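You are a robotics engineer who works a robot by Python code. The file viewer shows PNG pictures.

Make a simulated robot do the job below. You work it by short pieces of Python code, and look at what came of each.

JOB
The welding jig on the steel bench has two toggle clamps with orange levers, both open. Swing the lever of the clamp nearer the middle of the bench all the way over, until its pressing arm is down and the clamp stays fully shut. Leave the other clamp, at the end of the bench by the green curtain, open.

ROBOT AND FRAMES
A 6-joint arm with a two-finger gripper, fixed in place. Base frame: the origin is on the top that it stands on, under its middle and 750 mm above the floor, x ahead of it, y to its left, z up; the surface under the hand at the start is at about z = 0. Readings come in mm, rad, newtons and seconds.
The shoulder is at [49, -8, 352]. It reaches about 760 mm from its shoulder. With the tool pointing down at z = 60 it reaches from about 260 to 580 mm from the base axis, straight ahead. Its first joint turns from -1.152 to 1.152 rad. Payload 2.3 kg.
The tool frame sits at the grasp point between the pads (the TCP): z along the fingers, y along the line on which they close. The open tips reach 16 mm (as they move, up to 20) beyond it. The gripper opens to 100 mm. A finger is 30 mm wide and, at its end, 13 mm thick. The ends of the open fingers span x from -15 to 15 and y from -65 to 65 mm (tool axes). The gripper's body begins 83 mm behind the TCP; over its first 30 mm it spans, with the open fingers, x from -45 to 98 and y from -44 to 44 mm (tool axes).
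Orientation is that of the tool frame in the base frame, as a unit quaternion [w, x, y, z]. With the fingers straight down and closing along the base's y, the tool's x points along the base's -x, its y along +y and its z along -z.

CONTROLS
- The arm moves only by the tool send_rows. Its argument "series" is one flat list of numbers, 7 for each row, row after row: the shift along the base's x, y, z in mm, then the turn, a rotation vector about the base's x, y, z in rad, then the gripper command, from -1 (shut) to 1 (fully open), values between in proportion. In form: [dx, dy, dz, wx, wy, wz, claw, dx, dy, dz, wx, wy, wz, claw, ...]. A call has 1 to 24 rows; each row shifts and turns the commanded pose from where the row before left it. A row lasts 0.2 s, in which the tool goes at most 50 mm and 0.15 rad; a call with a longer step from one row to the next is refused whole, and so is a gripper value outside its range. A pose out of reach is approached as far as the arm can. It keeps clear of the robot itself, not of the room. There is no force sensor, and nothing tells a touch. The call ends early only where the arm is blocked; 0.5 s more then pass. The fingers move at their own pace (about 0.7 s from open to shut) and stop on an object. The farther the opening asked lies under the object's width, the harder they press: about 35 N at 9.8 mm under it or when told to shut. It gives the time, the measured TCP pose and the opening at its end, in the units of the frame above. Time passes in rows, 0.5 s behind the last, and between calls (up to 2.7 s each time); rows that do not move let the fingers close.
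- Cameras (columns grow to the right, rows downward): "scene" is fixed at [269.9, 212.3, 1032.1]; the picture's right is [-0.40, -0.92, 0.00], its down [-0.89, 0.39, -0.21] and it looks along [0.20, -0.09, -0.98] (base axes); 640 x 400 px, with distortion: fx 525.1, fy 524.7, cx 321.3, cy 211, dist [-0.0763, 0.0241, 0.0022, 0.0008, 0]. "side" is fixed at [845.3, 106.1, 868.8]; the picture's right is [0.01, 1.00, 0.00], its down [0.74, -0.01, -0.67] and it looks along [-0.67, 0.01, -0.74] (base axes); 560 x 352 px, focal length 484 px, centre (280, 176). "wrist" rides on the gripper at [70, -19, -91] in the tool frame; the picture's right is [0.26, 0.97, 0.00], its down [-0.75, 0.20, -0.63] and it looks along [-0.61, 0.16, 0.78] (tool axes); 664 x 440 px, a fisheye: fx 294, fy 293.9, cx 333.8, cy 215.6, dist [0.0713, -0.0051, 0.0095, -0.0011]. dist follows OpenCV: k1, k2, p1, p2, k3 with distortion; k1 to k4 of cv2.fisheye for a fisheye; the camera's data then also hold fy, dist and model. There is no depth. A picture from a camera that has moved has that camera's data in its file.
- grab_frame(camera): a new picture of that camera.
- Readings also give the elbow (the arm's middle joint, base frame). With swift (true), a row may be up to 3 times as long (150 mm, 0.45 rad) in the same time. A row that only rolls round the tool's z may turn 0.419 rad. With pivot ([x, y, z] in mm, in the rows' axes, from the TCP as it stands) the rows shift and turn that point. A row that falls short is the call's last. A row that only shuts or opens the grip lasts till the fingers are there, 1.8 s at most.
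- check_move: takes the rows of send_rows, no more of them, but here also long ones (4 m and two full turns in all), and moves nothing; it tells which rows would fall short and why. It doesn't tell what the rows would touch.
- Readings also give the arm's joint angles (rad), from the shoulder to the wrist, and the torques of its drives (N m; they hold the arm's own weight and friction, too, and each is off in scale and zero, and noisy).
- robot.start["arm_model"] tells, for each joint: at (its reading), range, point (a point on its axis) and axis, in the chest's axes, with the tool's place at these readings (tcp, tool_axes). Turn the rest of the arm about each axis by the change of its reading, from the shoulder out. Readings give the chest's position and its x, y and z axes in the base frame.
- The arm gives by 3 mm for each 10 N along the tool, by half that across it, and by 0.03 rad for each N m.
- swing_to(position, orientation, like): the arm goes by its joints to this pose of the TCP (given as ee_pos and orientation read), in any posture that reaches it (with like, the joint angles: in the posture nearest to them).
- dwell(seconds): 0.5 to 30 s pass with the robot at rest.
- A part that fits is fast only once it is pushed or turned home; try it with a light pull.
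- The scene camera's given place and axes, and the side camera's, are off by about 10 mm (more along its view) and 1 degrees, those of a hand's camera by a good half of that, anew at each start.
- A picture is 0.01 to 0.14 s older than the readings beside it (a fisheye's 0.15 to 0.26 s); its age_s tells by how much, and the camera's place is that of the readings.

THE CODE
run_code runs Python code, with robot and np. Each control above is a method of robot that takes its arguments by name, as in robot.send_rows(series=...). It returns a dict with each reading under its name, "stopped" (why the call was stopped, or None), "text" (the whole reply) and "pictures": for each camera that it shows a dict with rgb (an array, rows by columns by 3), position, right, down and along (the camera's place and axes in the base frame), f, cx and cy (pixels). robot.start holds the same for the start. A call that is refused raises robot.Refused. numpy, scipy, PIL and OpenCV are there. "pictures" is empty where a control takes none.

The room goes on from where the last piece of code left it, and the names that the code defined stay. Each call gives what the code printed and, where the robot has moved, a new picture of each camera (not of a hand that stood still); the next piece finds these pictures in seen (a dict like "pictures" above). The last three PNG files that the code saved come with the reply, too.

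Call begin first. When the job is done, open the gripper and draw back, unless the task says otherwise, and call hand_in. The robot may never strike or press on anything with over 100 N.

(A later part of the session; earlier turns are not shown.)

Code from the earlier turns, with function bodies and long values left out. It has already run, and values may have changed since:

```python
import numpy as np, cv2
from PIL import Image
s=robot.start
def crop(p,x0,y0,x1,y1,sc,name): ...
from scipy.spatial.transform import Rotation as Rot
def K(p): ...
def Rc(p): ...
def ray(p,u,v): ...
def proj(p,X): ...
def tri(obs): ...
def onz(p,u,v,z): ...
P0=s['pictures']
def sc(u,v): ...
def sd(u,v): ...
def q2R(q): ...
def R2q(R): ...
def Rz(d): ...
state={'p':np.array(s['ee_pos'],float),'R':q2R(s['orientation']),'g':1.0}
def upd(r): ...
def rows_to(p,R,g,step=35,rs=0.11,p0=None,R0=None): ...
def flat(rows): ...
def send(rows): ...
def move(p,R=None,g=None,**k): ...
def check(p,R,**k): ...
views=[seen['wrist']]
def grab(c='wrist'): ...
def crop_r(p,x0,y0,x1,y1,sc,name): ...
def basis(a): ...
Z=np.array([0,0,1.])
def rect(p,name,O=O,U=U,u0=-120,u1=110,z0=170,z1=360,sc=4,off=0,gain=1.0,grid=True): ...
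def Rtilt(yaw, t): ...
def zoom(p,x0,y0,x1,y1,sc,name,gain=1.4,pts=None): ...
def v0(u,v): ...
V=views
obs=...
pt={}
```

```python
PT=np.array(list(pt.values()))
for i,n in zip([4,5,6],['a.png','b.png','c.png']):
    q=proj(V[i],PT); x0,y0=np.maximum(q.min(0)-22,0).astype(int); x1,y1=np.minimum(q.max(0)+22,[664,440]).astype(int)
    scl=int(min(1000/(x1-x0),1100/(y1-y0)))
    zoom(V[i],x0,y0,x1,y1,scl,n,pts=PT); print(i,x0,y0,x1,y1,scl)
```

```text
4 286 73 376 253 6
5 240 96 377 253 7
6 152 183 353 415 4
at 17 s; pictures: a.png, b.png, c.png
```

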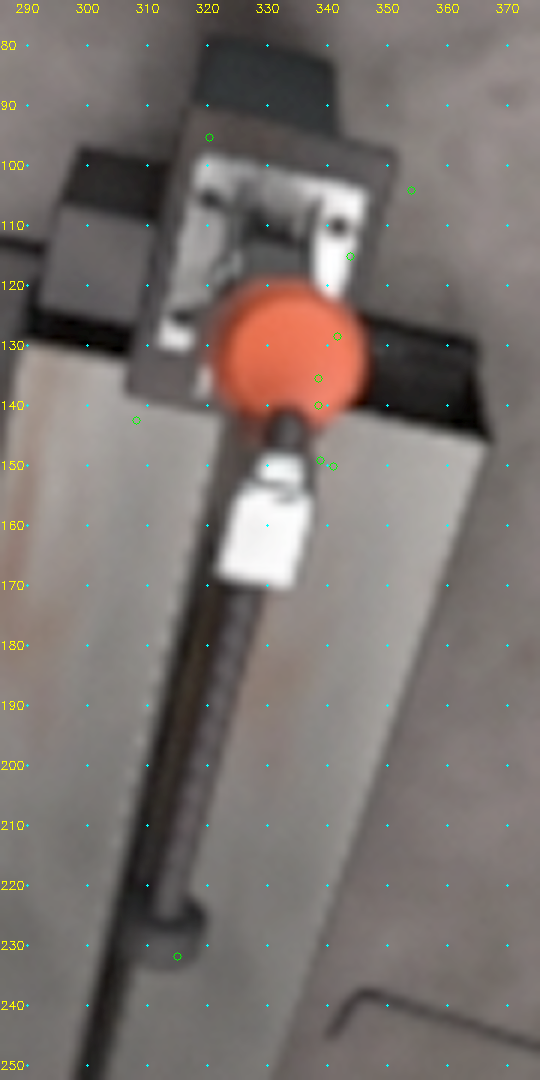

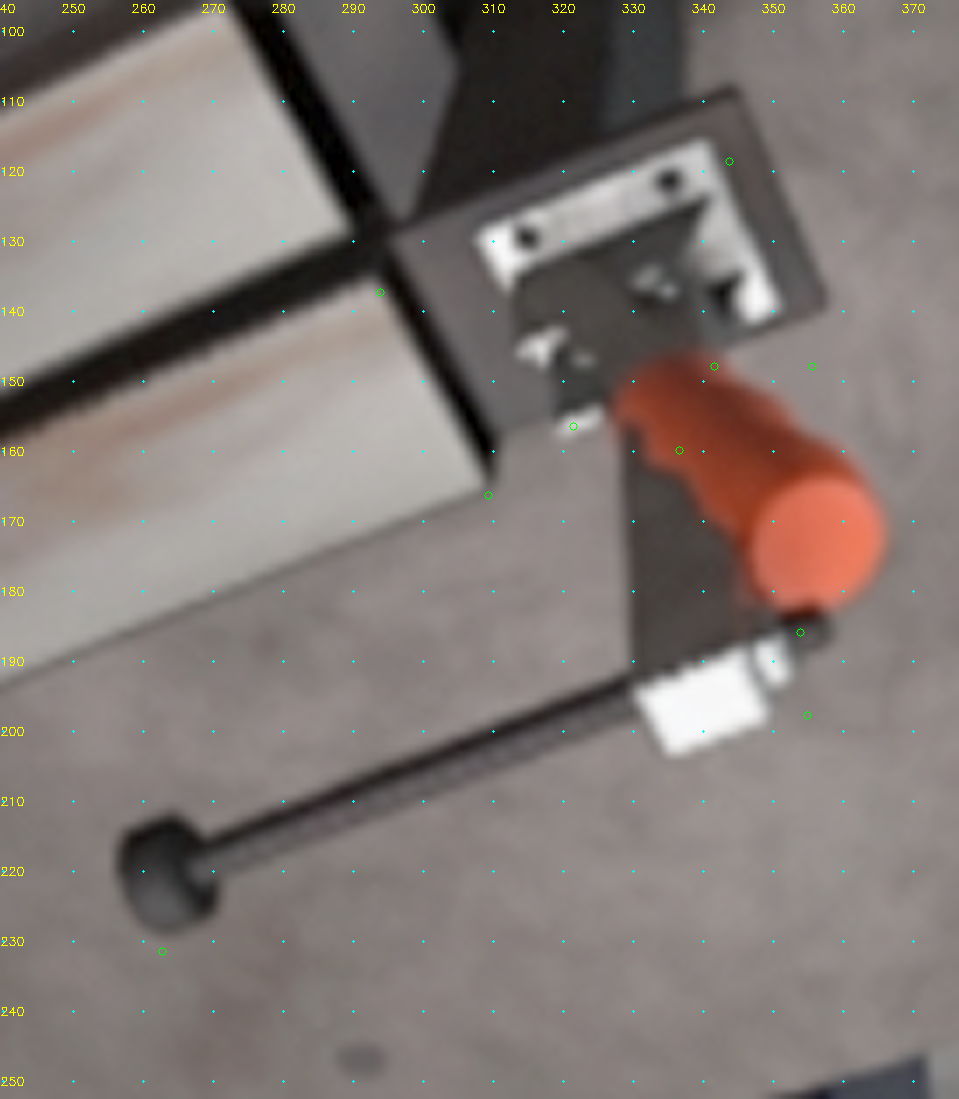

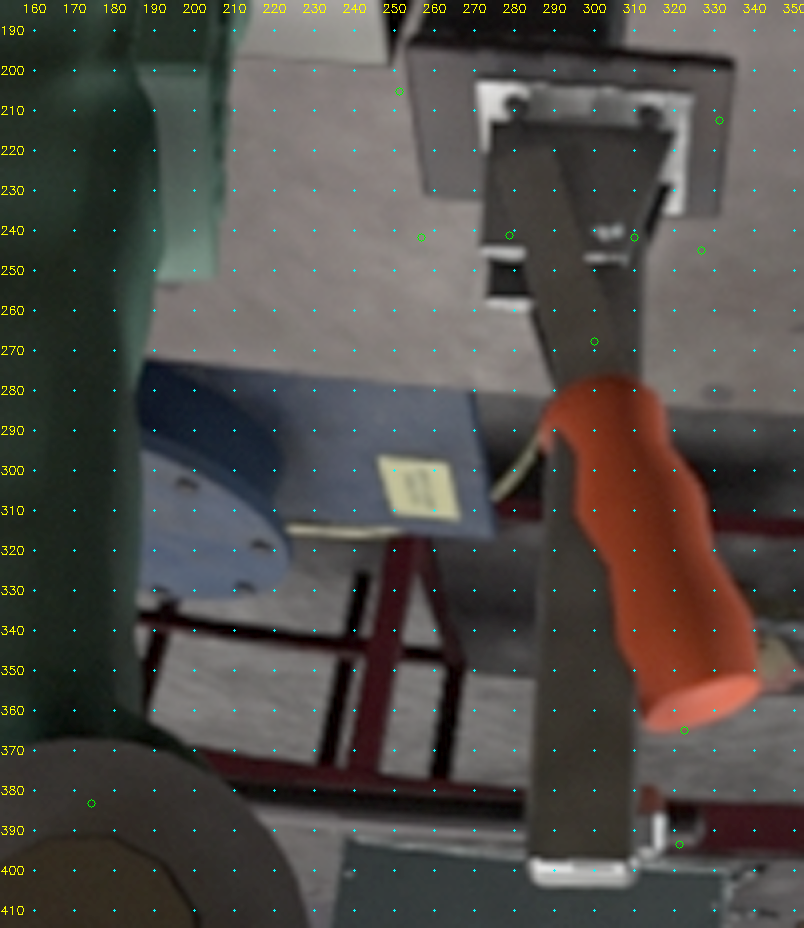

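```python
from scipy.optimize import least_squares
add={
 'plate rear -n':[(V[4],352,97.5),(V[5],357.8,138.7),(V[6],331.5,236.3)],
 'plate front -n':[(V[5],310.5,158.3),(V[6],257.5,231.5)],
 'plate rear +n':[(V[4],317.5,90.5),(V[5],344.5,108.7),(V[6],335,199.5)],
 'plate front +n':[(V[4],306.3,138.3),(V[5],295,129.7),(V[6],253,194.5)],
 'bolt rear -n':[(V[4],342,110)],
 'lever top':[(V[4],334.3,133),(V[5],356.3,173.3),(V[6],326.7,357.7)],
 'pad':[(V[4],313,227),(V[5],263.5,220.5)],
 'spindle end':[(V[4],333.3,143),(V[5],357.3,185),(V[6],327.5,389)],
}
OB={k:obs[k]+add.get(k,[]) for k in obs}
OB['bolt rear +n']=[v0(195,250),(V[4],320.5,105.3),(V[5],335.2,121.3),(V[6],314,211.5)]
OB['bolt front +n']=[(V[4],315.7,125.3),(V[5],314.8,129.5),(V[6],280.5,209)]
def corr(p,m):
    R=Rc(p); q=dict(p)
    q['position']=np.array(p['position'],float)+R.T@m[:3]
    R2=Rot.from_rotvec(m[3:6]).as_matrix()@R
    q['right'],q['down'],q['along']=R2; return q
keys=list(OB)
def res(x):
    m=x[:6]; out=[]
    for i,k in enumerate(keys):
        X=x[6+3*i:9+3*i]
        for p,u,v in OB[k]: out+=list(proj(corr(p,m),X)[0]-[u,v])
    return np.r_[out,m[:3]/6*0.7,m[3:]/0.012*0.7]
x0=np.r_[np.zeros(6),np.concatenate([tri(OB[k])[0] for k in keys])]
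f=least_squares(res,x0,loss='soft_l1',x_scale='jac')
M=f.x[:6]; print(M.round(4),np.sqrt(np.mean(f.fun**2)),np.abs(f.fun).max())
pt={k:f.x[6+3*i:9+3*i] for i,k in enumerate(keys)}
for k in keys: print(k,pt[k].round(1))
for a,b in [('plate rear -n','plate front -n'),('plate rear +n','plate front +n'),('spindle end','pad'),('bolt rear -n','bolt front -n'),('bolt rear +n','bolt front +n')]:
    d=pt[b]-pt[a]; print(a,b,np.degrees(np.arctan2(d[1],d[0])),np.linalg.norm(d))
```

```text
[-8.60700e+00 -1.78300e+00  1.44533e+01 -1.40000e-03 -2.13000e-02
  2.55000e-02] 1.5030594429205293 4.77418291346919
plate rear -n [445.3 190.7 176.1]
plate front -n [487.7 237.2 175.7]
plate rear +n [475.8 162.6 176.8]
plate front +n [518.4 209.1 176.4]
bolt rear -n [460.3 197.1 182.5]
bolt front -n [476.2 216.9 183.5]
pin [464.5 200.3 210.3]
lever top [461.2 177.8 288.6]
pad [519.5 242.3 310.3]
spindle end [460.5 177.6 306.1]
bolt rear +n [480.3 179.9 180.9]
bolt front +n [498.2 198.  181.7]
plate rear -n plate front -n 47.6710655906512 62.87330542236268
plate rear +n plate front +n 47.46218949569064 63.11773922600859
spindle end pad 47.597523661871925 87.63836174579114
bolt rear -n bolt front -n 51.169298940114594 25.438016935278462
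bolt rear +n bolt front +n 45.370370289727596 25.417885200447266
at 17 s; pictures: none, as the robot has not moved
```

```python
for i,vw in enumerate(V):
    e=[proj(corr(p,M),pt[k])[0]-[u,v] for k in keys for p,u,v in OB[k] if p is vw]
    print(i,np.mean(e,0).round(2),np.std(e,0).round(2),vw['age_s'],vw['position'])
g=grab(); print(g['position'],g['along'],V[6]['along'],seen['wrist']['position'])
a=cv2.cvtColor(V[6]['rgb'],cv2.COLOR_RGB2GRAY).astype(np.float32)[170:400,230:370]; b=cv2.cvtColor(g['rgb'],cv2.COLOR_RGB2GRAY).astype(np.float32)[170:400,230:370]
print(cv2.phaseCorrelate(a,b))
print(robot.grab_frame(camera='wrist')['text'])
```

```text
0 [-1.77 -2.62] [0.59 0.95] 0.207 [392.3  86.2 563.6]
1 [1.19 2.78] [0.75 1.5 ] 0.203 [318.1 317.4 539.2]
2 [-0.35 -0.85] [0.73 0.59] 0.194 [335.  307.8 351. ]
3 [0.26 0.03] [0.95 0.82] 0.176 [320.3 325.  277.6]
4 [ 0.78 -0.54] [0.73 0.8 ] 0.202 [402.9  88.3 531.6]
5 [-0.72  0.3 ] [0.36 0.63] 0.186 [523.1  56.6 515.3]
6 [0.2  1.27] [0.5  0.99] 0.194 [589.2  58.9 355.2]
[589.2  58.9 355.2] [-0.5209  0.4571 -0.721 ] [-0.5209  0.4571 -0.721 ] [589.2  58.9 355.2]
((0.013602850135612243, -0.007973735586020325), 0.9793324302743982)
taken
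at 17 s; pictures: none, as the robot has not moved
```

```python
def vid(p): return [i for i,vw in enumerate(V) if vw is p][0]
OBI={k:[(vid(p),u,v) for p,u,v in OB[k]] for k in keys}
nk=len(keys); nv=len(V)
def res2(x):
    m=x[:6]; out=[]; pv=x[6+3*nk:].reshape(nv,6)
    C=[corr(corr(V[i],m),pv[i]) for i in range(nv)]
    for i,k in enumerate(keys):
        X=x[6+3*i:9+3*i]
        for j,u,v in OBI[k]: out+=list((proj(C[j],X)[0]-[u,v])/0.6)
    return np.r_[out,m[:3]/[4,4,7],m[3:]/0.008,(pv[:,:3]/1.0).ravel(),(pv[:,3:]/0.004).ravel()]
f2=least_squares(res2,np.r_[f.x,np.zeros(6*nv)],loss='linear',x_scale='jac')
np.set_printoptions(suppress=True,linewidth=150)
M=f2.x[:6]; print(M.round(4),np.sqrt(np.mean(f2.fun**2)),np.abs(f2.fun).max())
PV=f2.x[6+3*nk:].reshape(nv,6); print(PV.round(4))
pt={k:f2.x[6+3*i:9+3*i] for i,k in enumerate(keys)}
cov=np.linalg.inv(f2.jac.T@f2.jac); sdv=np.sqrt(np.diag(cov)); print(sdv[:6])
for i,k in enumerate(keys): print(k,pt[k].round(1),sdv[6+3*i:9+3*i].round(1))
for a,b in [('plate rear -n','plate front -n'),('plate rear +n','plate front +n'),('spindle end','pad'),('bolt rear -n','bolt front -n'),('bolt rear +n','bolt front +n')]:
    d=pt[b]-pt[a]; print(a,b,np.degrees(np.arctan2(d[1],d[0])),np.linalg.norm(d))
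```

```text
[-2.6644  0.0279  9.0961  0.0008  0.0013  0.0017] 0.7473085949030094 2.3940199976301186
[[-1.07   -1.9226 -0.1877 -0.0037  0.0032  0.0015]
 [ 0.9207  1.3432 -0.0176  0.0053 -0.0064  0.0096]
 [ 0.2117 -0.9173  0.447  -0.0036  0.0005  0.0008]
 [ 0.002  -0.1149  0.2275 -0.002   0.0007 -0.004 ]
 [ 0.5689 -0.7273  0.0351  0.0017  0.002  -0.0033]
 [-0.6736  1.3558 -0.5408 -0.      0.0017 -0.0028]
 [-0.1259  0.9845  0.2222  0.0026 -0.0012 -0.0014]]
[1.23781591 2.19954619 2.52518907 0.00335389 0.00475108 0.00478787]
plate rear -n [444.  192.6 178.3] [0.7 0.8 2.8]
plate front -n [488.5 238.4 178.7] [0.8 0.7 2.8]
plate rear +n [473.8 162.9 179. ] [0.7 0.8 2.8]
plate front +n [518.9 208.5 179.1] [0.7 0.8 2.8]
bolt rear -n [460.8 197.4 183.5] [0.8 0.8 2.8]
bolt front -n [480.2 216.  183.3] [1.2 0.9 2.9]
pin [467.1 199.1 211.1] [1.  0.9 2.8]
lever top [459.4 178.5 292.3] [0.6 0.7 2.9]
pad [521.4 241.5 314.8] [0.7 0.7 2.9]
spindle end [459.2 178.3 310.4] [0.6 0.7 2.9]
bolt rear +n [479.  179.3 185. ] [0.7 0.9 3. ]
bolt front +n [497.5 197.9 185.1] [0.8 1.  3. ]
plate rear -n plate front -n 45.83604723179224 63.86746914774796
plate rear +n plate front +n 45.31759812397426 64.11746934477269
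spindle end pad 45.50372510396268 88.77237061931024
bolt rear -n bolt front -n 43.88837656286761 26.83472164807748
bolt rear +n bolt front +n 45.16699960687 26.1550912016086
at 17 s; pictures: none, as the robot has not moved
```

```python
U,N=basis(45.5); O=np.array([481.3,200.6,0])
C=[corr(corr(V[i],M),PV[i]) for i in range(nv)]
for k in keys: d=pt[k]-O; print(k,round(d@U,1),round(d@N,1),round(d[2],1))
kw=dict(O=O,U=U,u0=-60,u1=40,z0=165,z1=325,sc=6,gain=1.6)
Image.fromarray(np.hstack([rect(C[3],None,off=-9,**kw),rect(C[2],None,off=-9,**kw)])).save('a.png')
Image.fromarray(np.hstack([rect(C[3],None,off=0,**kw),rect(C[6],None,off=9,**kw)])).save('b.png')
```

```text
plate rear -n -31.8 -21.0 178.3
plate front -n 32.0 -21.4 178.7
plate rear +n -32.2 21.1 179.0
plate front +n 31.9 21.3 179.1
bolt rear -n -16.6 -12.4 183.5
bolt front -n 10.2 -11.6 183.3
pin -11.0 -9.1 211.1
lever top -31.1 -0.2 292.3
pad 57.3 -0.1 314.8
spindle end -31.4 -0.1 310.4
bolt rear +n -16.8 13.3 185.0
bolt front +n 9.4 13.5 185.1
at 17 s; pictures: a.png, b.png
```

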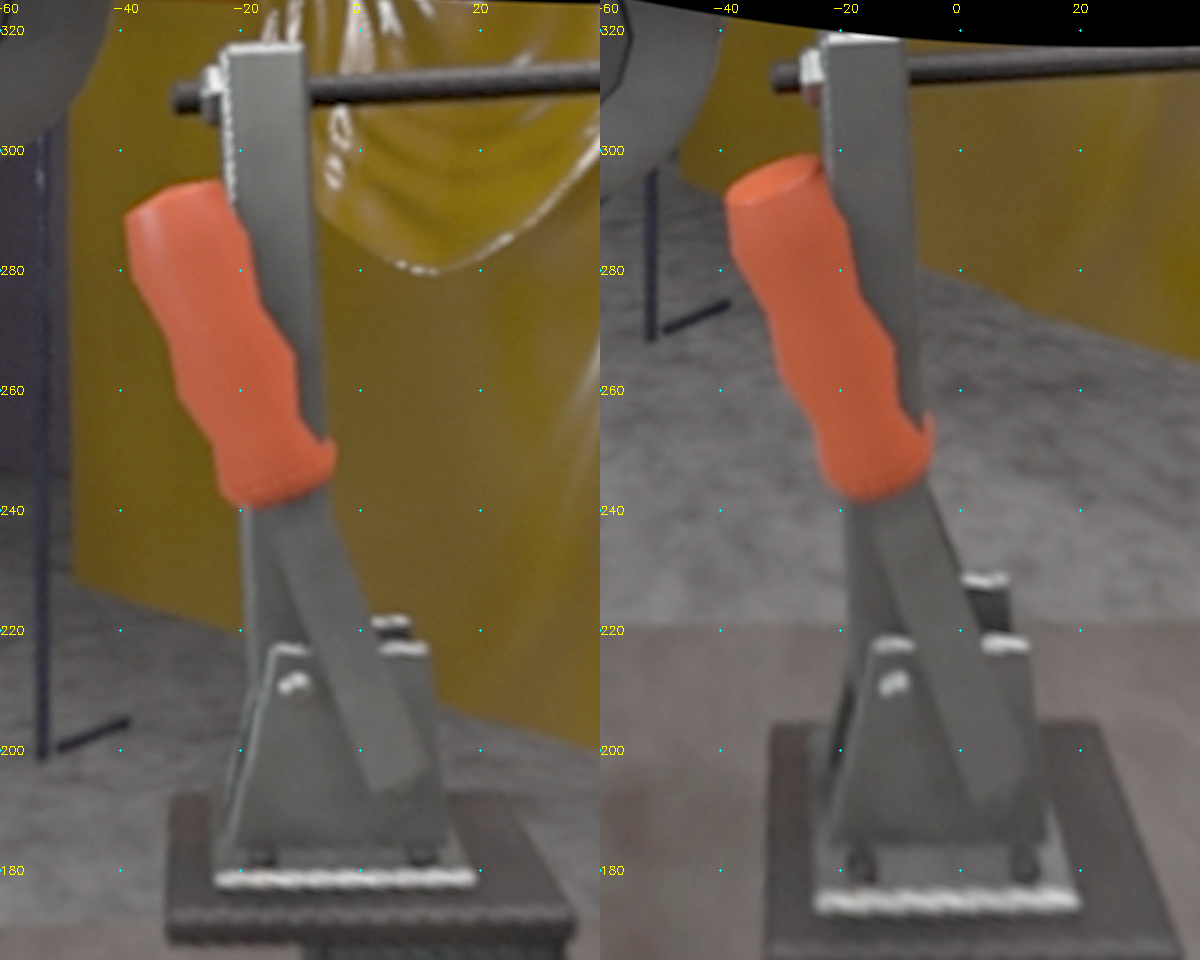

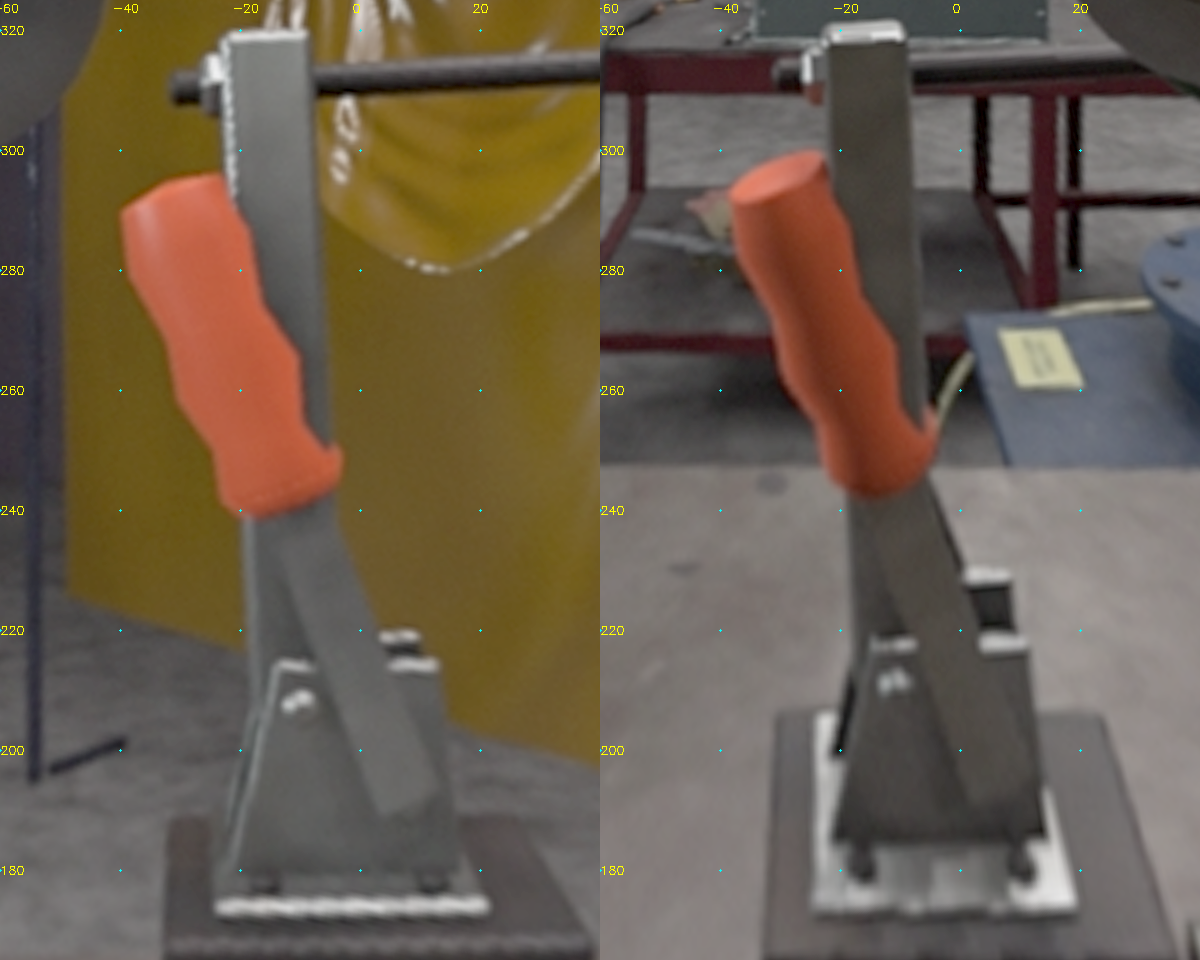

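```python
PIV=O+5.5*U+198.5*Z
def lev(a,r): # a: deg, + = forward (toward jig)
    a=np.radians(a); return PIV+r*(np.sin(a)*U+np.cos(a)*Z)
def safe_move(p,R=None,g=None,**k):
    rows=rows_to(p,state['R'] if R is None else R,state['g'] if g is None else g,**k)
    t=robot.check_move(series=flat(rows[:24]))['text']
    if 'every row is in reach' not in t: raise RuntimeError(t)
    return send(rows)
safe_move([490,90,390],Rtilt(120,0))
safe_move([440,110,410],Rtilt(80,10))
safe_move(lev(-21,175),Rtilt(45.5,21),g=0.2)
print(lev(-21,175))
```

```text
pos [490.4, 87.4, 389.5] q [-0.003, 0.866, -0.501, 0.001] w 100.0 stopped None
 j [-0.176, 0.668, 0.0, 0.866, 0.003, 1.602, -1.916] tq [0.0, -8.39, 0.04, -3.81, -0.01, 0.09, -0.05]
pos [440.2, 110.4, 410.9] q [0.063, -0.64, 0.763, 0.058] w 100.0 stopped None
 j [-0.169, 0.426, 0.0, 1.215, 0.166, 1.452, -1.244] tq [0.08, -7.87, 0.1, -3.29, 0.18, -0.11, -0.07]
pos [440.4, 159.5, 361.9] q [0.169, -0.38, 0.907, 0.068] w 60.2 stopped None
 j [-0.267, 0.311, 0.0, 1.644, 0.232, 0.878, -0.648] tq [0.21, -7.0, 0.16, -3.53, 0.25, -0.38, -0.05]
[441.19790318 159.7918098  361.87657464]
at 22 s; pictures: scene, wrist, side
```

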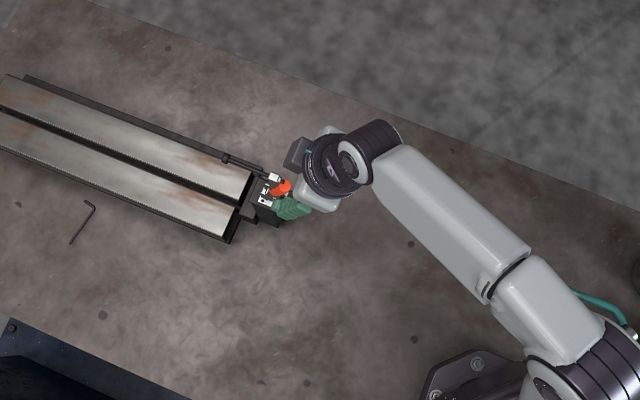

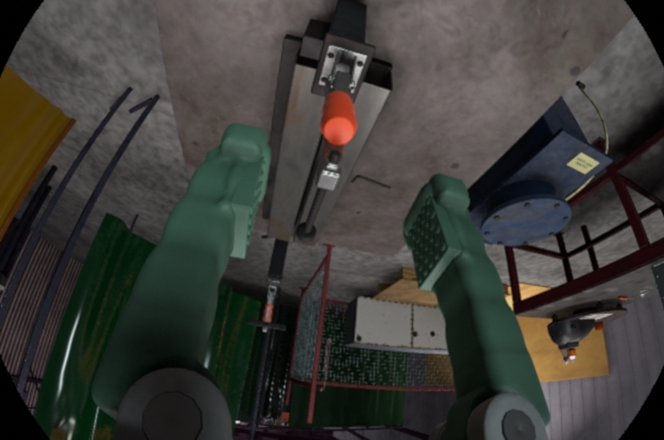

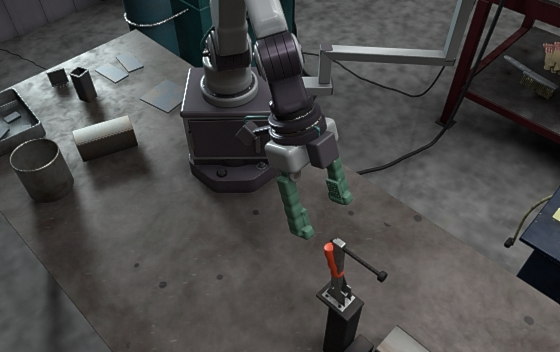

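```python
def toolpts(pts): return state['p']+state['R'].apply(np.array(pts,float))
def overlay(name,extra=[]):
    g=corr(grab(),M); w=state['r']['width']/2
    P=np.vstack([toolpts([[x,s_*w,z] for s_ in(-1,1) for x in(-15,15) for z in (16,)]+[[0,0,0]]),pt['lever top'],pt['spindle end'],pt['pad'],pt['bolt rear -n'],pt['bolt rear +n']]+extra)
    zoom(g,200,20,500,340,3,name,pts=P); return g
overlay('a.png')
safe_move(lev(-21,125),Rtilt(45.5,21),step=15)
overlay('b.png')
safe_move(lev(-21,84),Rtilt(45.5,21),step=10)
overlay('c.png');
```

```text
pos [453.7, 172.1, 313.5] q [0.168, -0.382, 0.906, 0.069] w 60.2 stopped None
 j [-0.288, 0.417, 0.0, 1.681, 0.258, 0.737, -0.674] tq [0.03, -7.8, 0.15, -3.38, 0.17, -0.38, 0.03]
pos [464.8, 183.8, 277.5] q [0.171, -0.38, 0.906, 0.072] w 60.2 stopped None
 j [-0.304, 0.51, 0.0, 1.693, 0.298, 0.628, -0.707] tq [0.03, -7.77, 0.07, -3.61, 0.1, -0.28, 0.03]
at 24 s; pictures: scene, wrist, side, a.png, b.png, c.png
```

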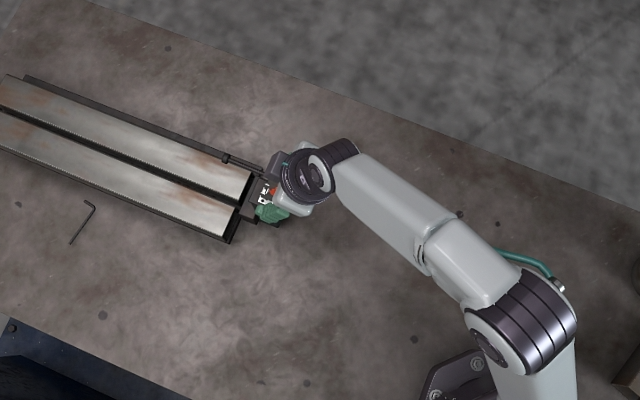

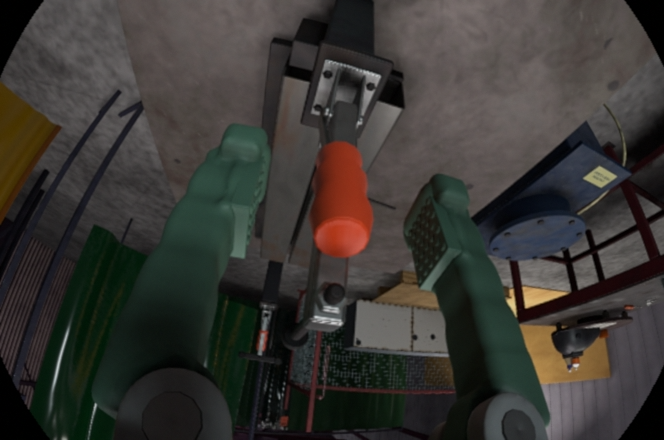

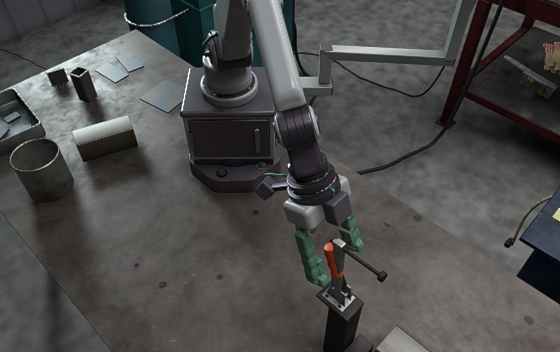

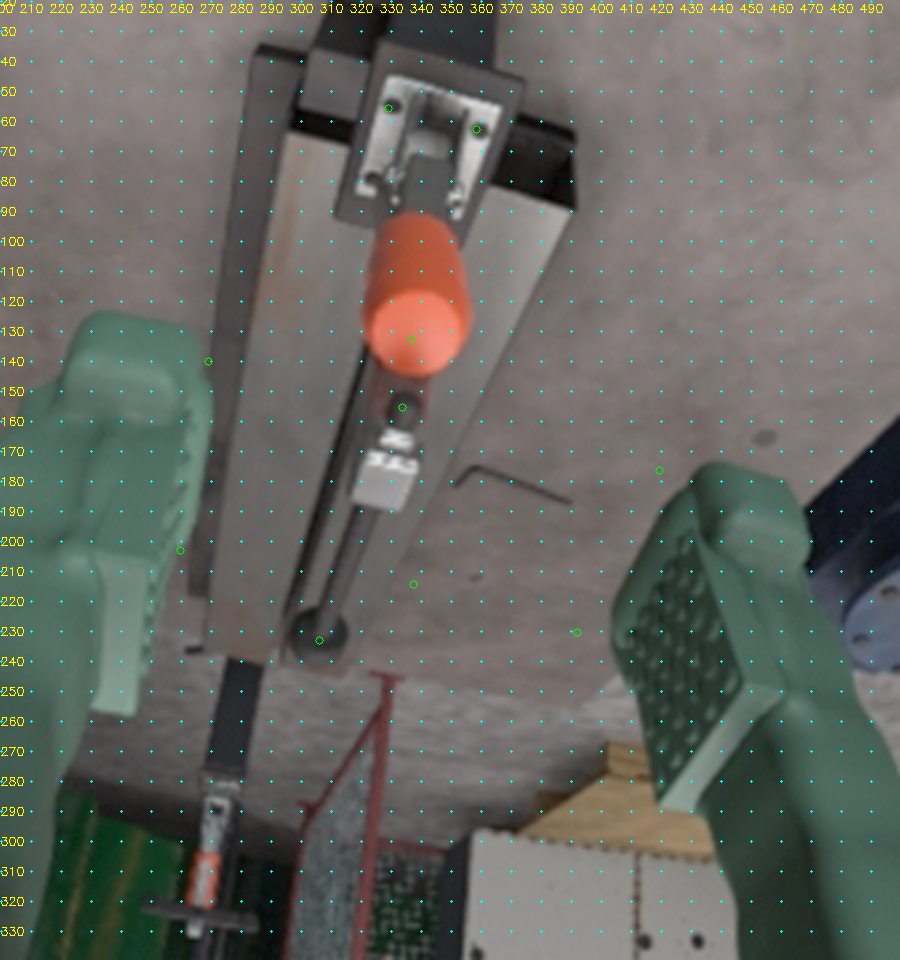

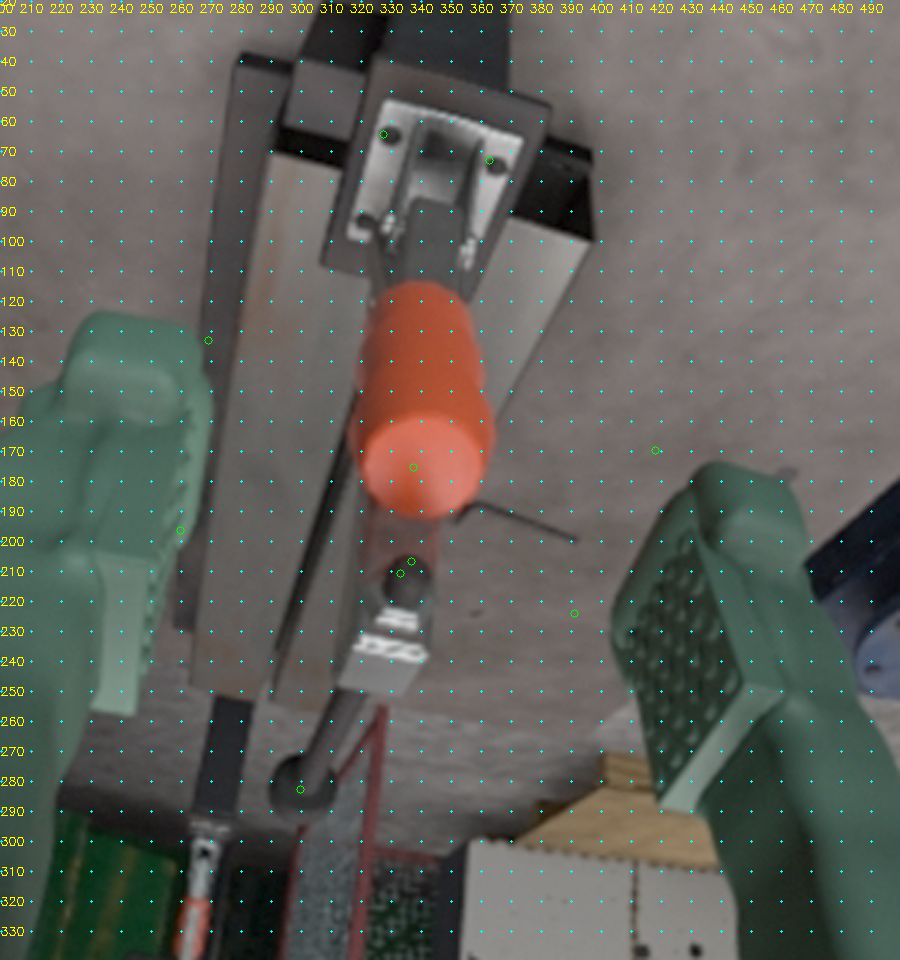

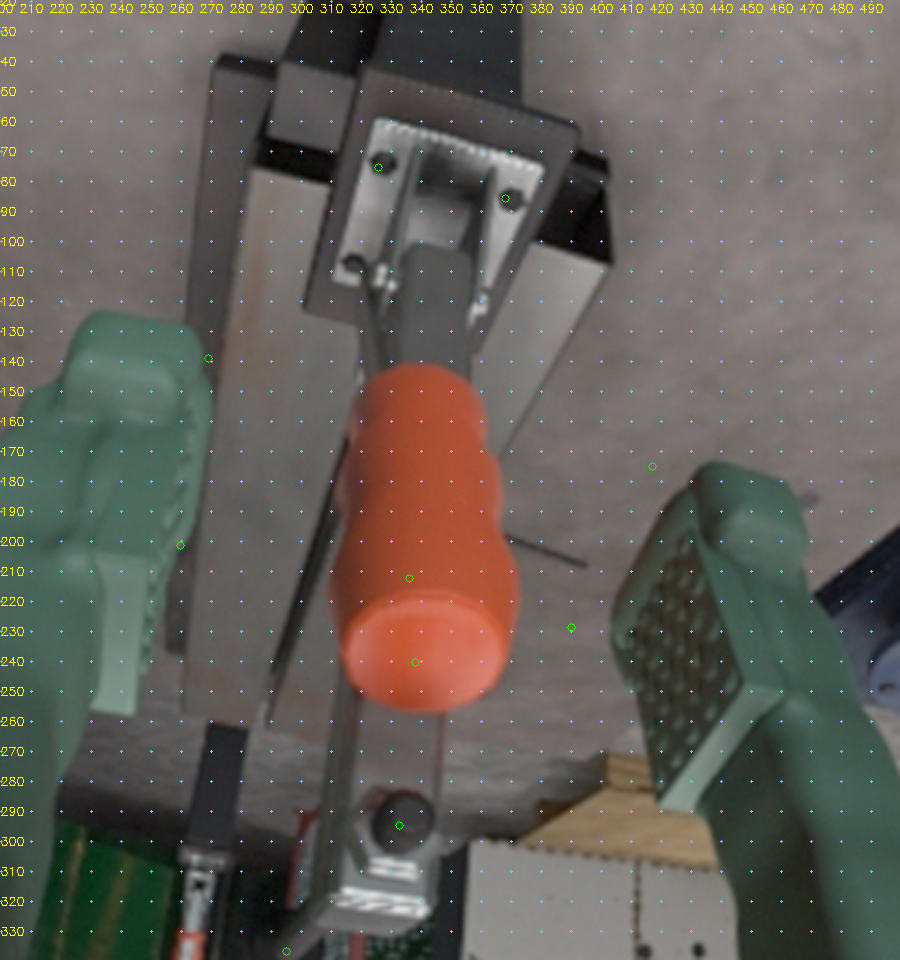

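```python
def uvz(p): d=np.array(p)-PIV; return np.array([d@U,d@N,d[2]]).round(1)
def polar(p): q=uvz(p); return round(float(np.degrees(np.arctan2(q[0],q[2]))),1),round(float(np.hypot(q[0],q[2])),1),q[1]
r=send([[0,0,0,0,0,0,-0.5]]); print(polar(state['p']))
r=send([[0,0,0,0,0,0,-1]]); print(polar(state['p']))
r=robot.dwell(seconds=0.5); upd(r); print(polar(state['p']))
```

```text
pos [464.9, 183.8, 277.5] q [0.168, -0.379, 0.907, 0.075] w 25.0 stopped None
 j [-0.3, 0.513, 0.0, 1.684, 0.304, 0.641, -0.71] tq [0.04, -7.63, 0.01, -3.46, 0.18, -0.34, -0.02]
(-20.2, 84.2, np.float64(0.1))
pos [464.6, 182.4, 277.5] q [0.169, -0.379, 0.907, 0.075] w 16.2 stopped None
 j [-0.298, 0.515, 0.0, 1.684, 0.304, 0.637, -0.712] tq [-1.7, -8.15, 0.03, -3.16, 0.61, 0.41, -0.04]
(-20.9, 84.6, np.float64(0.8))
pos [464.6, 182.4, 277.5] q [0.169, -0.379, 0.907, 0.075] w 16.2 stopped None
 j [-0.298, 0.515, 0.0, 1.682, 0.304, 0.637, -0.712] tq [-1.78, -8.35, 0.23, -3.07, 0.58, 0.34, 0.0]
(-20.9, 84.6, np.float64(0.8))
at 26 s; pictures: scene, wrist, side
```

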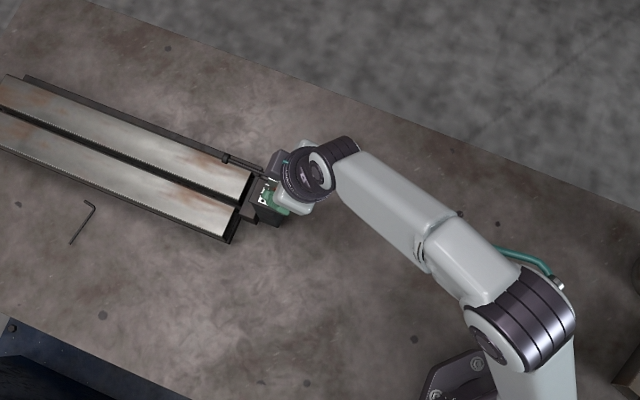

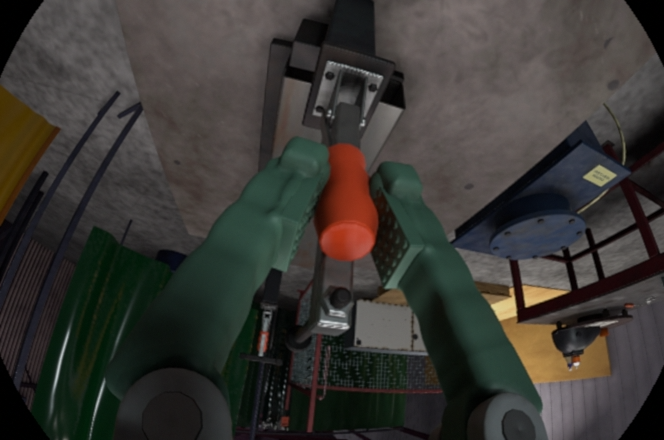

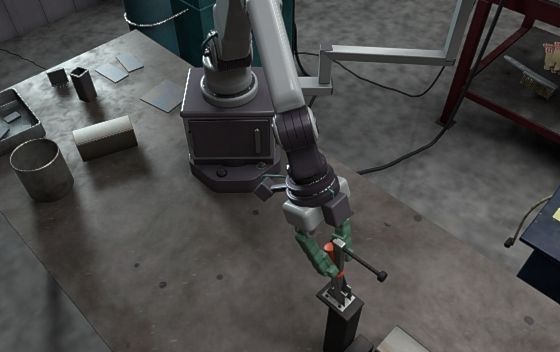

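```python
AM=s['arm_model']; CH=np.array(s['chest position'])
def fk(q):
    R=Rot.identity(); t=np.zeros(3); ax=[];ps=[]
    for i in range(7):
        a=np.array(AM['axis'][i]); p=np.array(AM['point'][i])
        if i==2: continue
        A=R.apply(a); P=R.apply(p)+t; ax.append(A); ps.append(P+CH)
        Ri=Rot.from_rotvec(A/np.linalg.norm(A)*(q[i]-AM['at'][i])); t=Ri.apply(t-P)+P; R=Ri*R
    tcp=R.apply(AM['tcp'])+t+CH
    J=np.array([np.r_[np.cross(A,(tcp-P)/1000),A] for A,P in zip(ax,ps)]).T
    return tcp,J,R,ax,ps
idx=[0,1,3,4,5,6]
tau0=np.array([0.04,-7.7,0.0,-3.5,0.14,-0.31,0.0])
def force(r,tau0=tau0):
    tcp,J,R,_,_=fk(r['joint angles']); d=(np.array(r['joint torques'])-tau0)[idx]
    W=np.array([1/.4,1/.6,1/.4,1/.15,1/.15,1/.1])
    F=np.linalg.lstsq((J[:3].T)*W[:,None],d*W,rcond=None)[0]   # force the robot applies
    return np.array([F@U,F@N,F[2]]).round(1)
print(fk(r['joint angles'])[0],force(r))
cur={'a':-21.0,'r':84.0}
def arc(da,n=1,turn=1.0,dr=0,dn=0,g=-1):
    rows=[];a=cur['a'];rr=cur['r']
    for i in range(n):
        a2=a+da/n; r2=rr+dr/n
        d=lev(a2,r2)-lev(a,rr)+N*dn/n
        w=np.cross(Z,U)*np.radians(da/n)*turn
        rows.append(list(d)+list(w)+[g]); a=a2; rr=r2
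    t=robot.check_move(series=flat(rows))['text']
    if 'every row is in reach' not in t: raise RuntimeError(t)
    r=send(rows); cur['a']=a;cur['r']=rr
    print('  cmd',round(a,1),round(rr,1),'meas',polar(state['p']),'F(u,n,z)',force(r)); return r
g_before=grab()
r=arc(2,2,dn=0.5)
```

```text
[465.92088081 182.62802461 277.86405544] [-0.9 -4.5  1.9]
pos [467.9, 183.3, 277.9] q [0.152, -0.38, 0.91, 0.066] w 16.2 stopped None
 j [-0.309, 0.536, 0.0, 1.628, 0.248, 0.696, -0.651] tq [-1.86, -8.47, 0.04, -3.53, 0.46, 0.23, 0.02]
  cmd -19.0 84.0 meas (-18.9, 83.9, np.float64(2.6)) F(u,n,z) [-0.8 -4.   2.3]
at 27 s; pictures: scene, wrist, side
```

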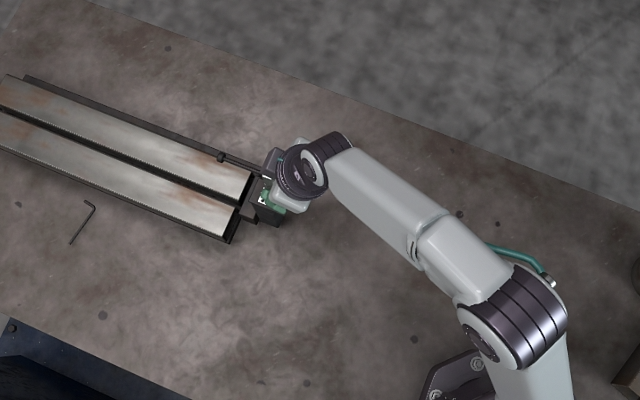

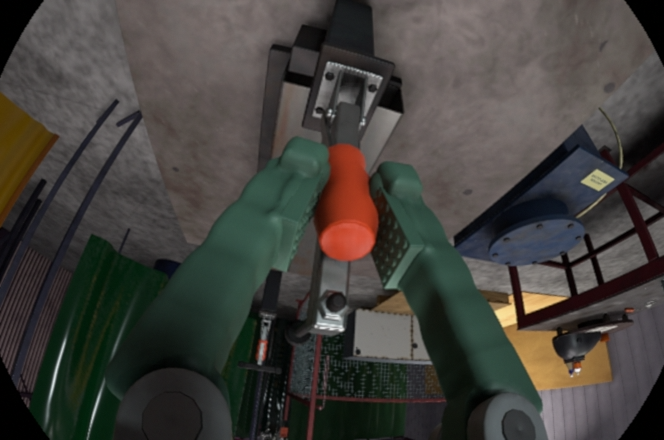

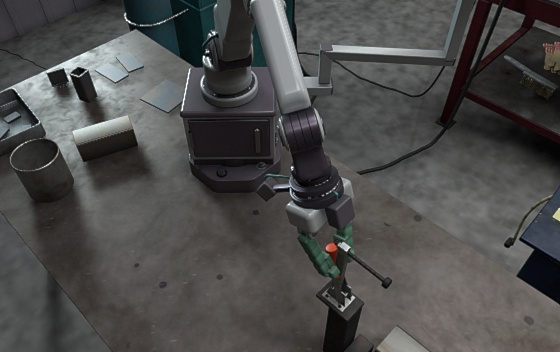

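```python
r=arc(6,3,dn=0.5)
```

```text
pos [473.4, 189.3, 280.1] q [0.103, -0.383, 0.917, 0.045] w 16.2 stopped None
 j [-0.34, 0.607, 0.0, 1.461, 0.133, 0.876, -0.525] tq [-0.5, -9.9, 0.06, -4.04, 0.42, -0.39, -0.07]
  cmd -13.0 84.0 meas (-13.2, 83.8, np.float64(2.3)) F(u,n,z) [-0.1 -1.3  4.1]
at 28 s; pictures: scene, wrist, side
```

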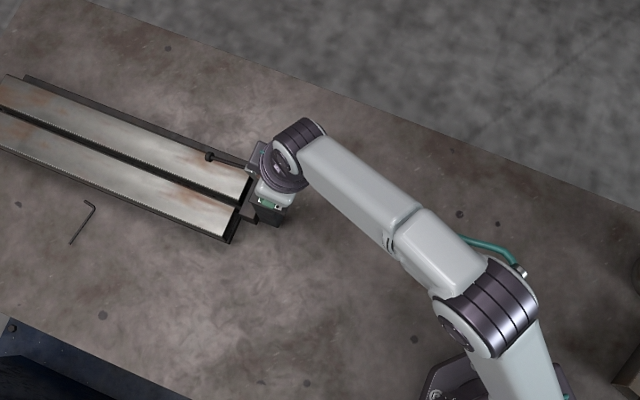

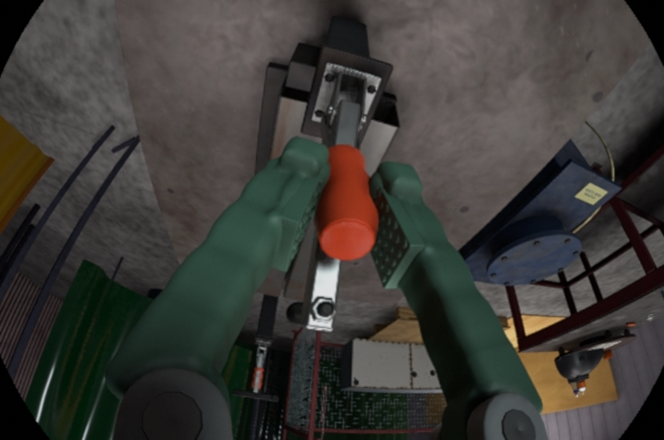

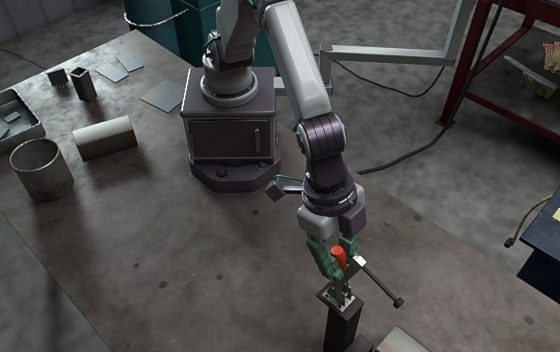

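```python
# calibrate side/scene cameras on the fitted points
def fitcam(p,pairs):
    def rs(m): return np.r_[np.concatenate([(proj(corr(p,m),X)[0]-uv)/0.5 for X,uv in pairs]),m[:3]/[8,8,15],m[3:]/0.017]
    f=least_squares(rs,np.zeros(6),x_scale='jac'); print(f.x.round(3),np.abs(f.fun).max()); return f.x
MS=fitcam(P0['side'],[(pt['lever top'],sd(272,186)[1:]),(pt['pad'],sd(648,395)[1:]),(pt['plate front -n'],sd(518,583)[1:]),(pt['plate rear +n'],sd(183,527)[1:]),(pt['plate front +n'],sd(402,708)[1:])])
def sideview(name):
    g=corr(grab('side'),MS)
    return rect(g,name,O=O,U=U,u0=-60,u1=160,z0=100,z1=340,sc=4,gain=1.5)
sideview('a.png')
def arcrows(a,a1,rr,turn,n):
    rows=[]
    for i in range(n):
        b=a+(a1-a)*i/n; c=a+(a1-a)*(i+1)/n
        rows.append(list(lev(c,rr)-lev(b,rr))+list(np.cross(Z,U)*np.radians(c-b)*turn)+[-1])
    return rows
for turn in (1,0.5,0): print(turn,robot.check_move(series=flat(arcrows(-13,67,84,turn,16)))['text'])
```

```text
[ 2.502  0.079 -5.117  0.002  0.007 -0.005] 1.2899771609537538
1 would fall short: row 5, 6, 7, 8, 9, 10, 11, 12, 13, 14, 15, 16 (row 5: the arm is stretched; short by 4.0 mm and 0.035 rad; no clear posture reaches the last pose from here)
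0.5 would fall short: row 8, 9, 10, 11, 12, 13, 14, 15, 16 (row 8: the arm is stretched; short by 6.0 mm and 0.035 rad; no clear posture reaches the last pose from here)
0 every row is in reach
at 28 s; pictures: scene, wrist, side, a.png
```

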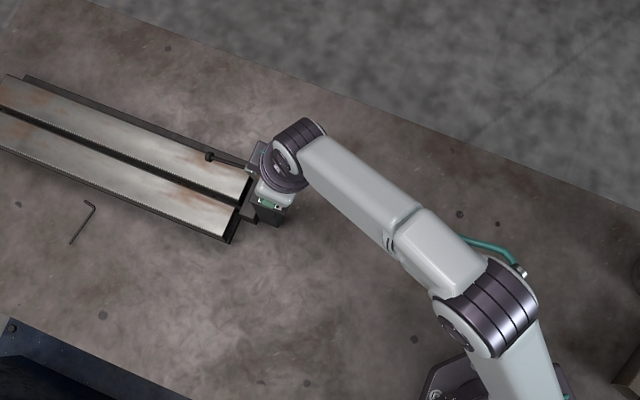

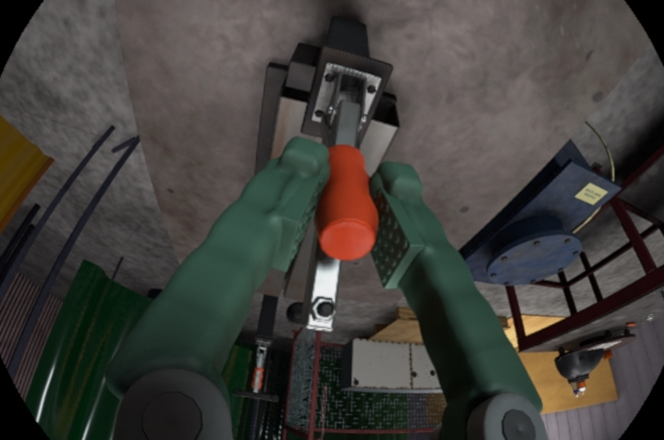

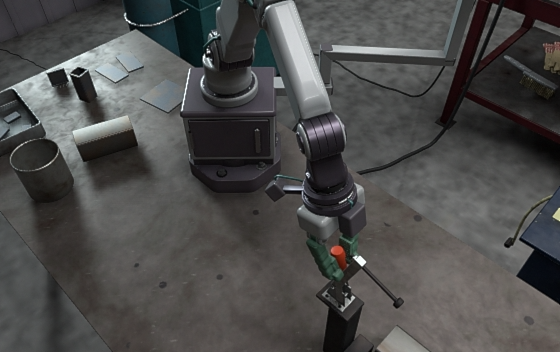

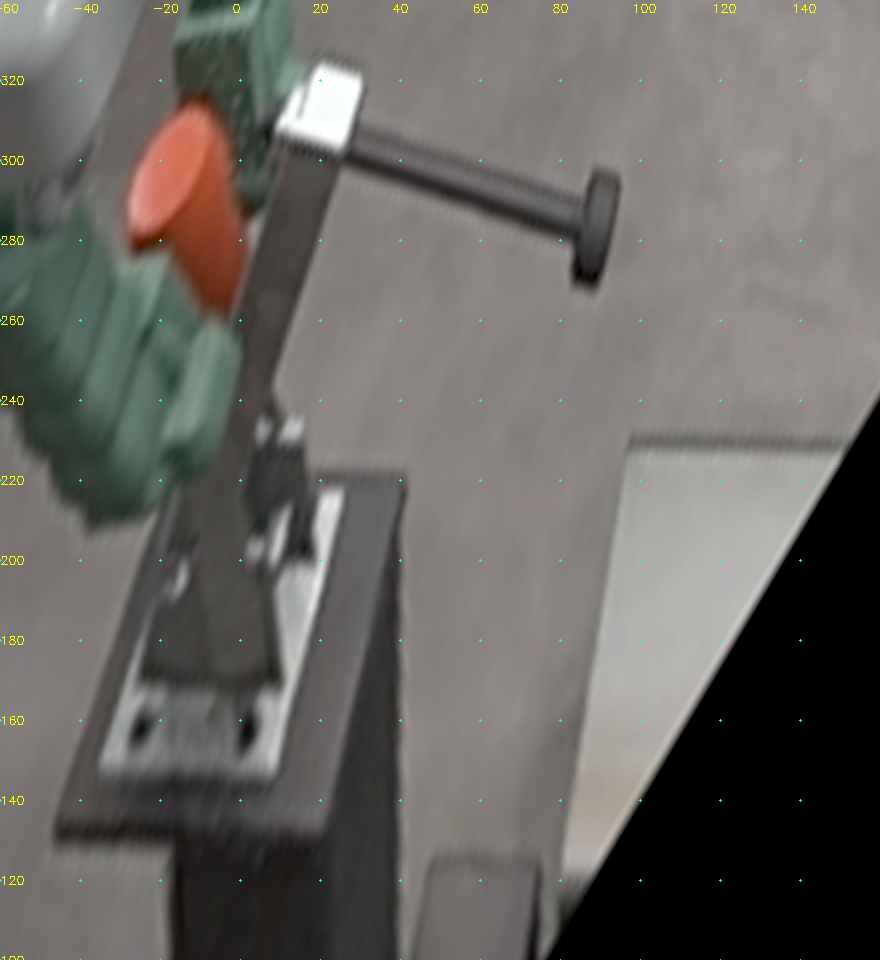

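```python
r=send([[0,0,0,0,0,0,-0.35]])
r=robot.dwell(seconds=0.8); upd(r)
sideview('a.png')
W=np.cross(Z,U)
rows=[[0,0,0]+list(-W*np.radians(42/10))+[-0.35] for i in range(10)]
print(robot.check_move(series=flat(rows+arcrows(-13,57,84,0.8,14)))['text'])
```

```text
pos [472.5, 189.5, 281.8] q [0.104, -0.383, 0.917, 0.045] w 32.6 stopped None
 j [-0.34, 0.606, 0.0, 1.457, 0.133, 0.88, -0.525] tq [0.22, -8.46, 0.02, -3.27, 0.15, -0.29, -0.05]
pos [472.4, 189.4, 281.5] q [0.103, -0.383, 0.917, 0.045] w 32.6 stopped None
 j [-0.34, 0.606, 0.0, 1.459, 0.133, 0.88, -0.525] tq [0.12, -8.27, 0.09, -3.47, 0.08, -0.18, -0.01]
would fall short: row 24 (row 24: the arm is stretched; short by 6.0 mm and 0.07 rad; no clear posture reaches the last pose from here; it does with the tool turned by [0.192, -0.192, 0.0] rad about the base axes)
at 29 s; pictures: scene, wrist, side, a.png
```

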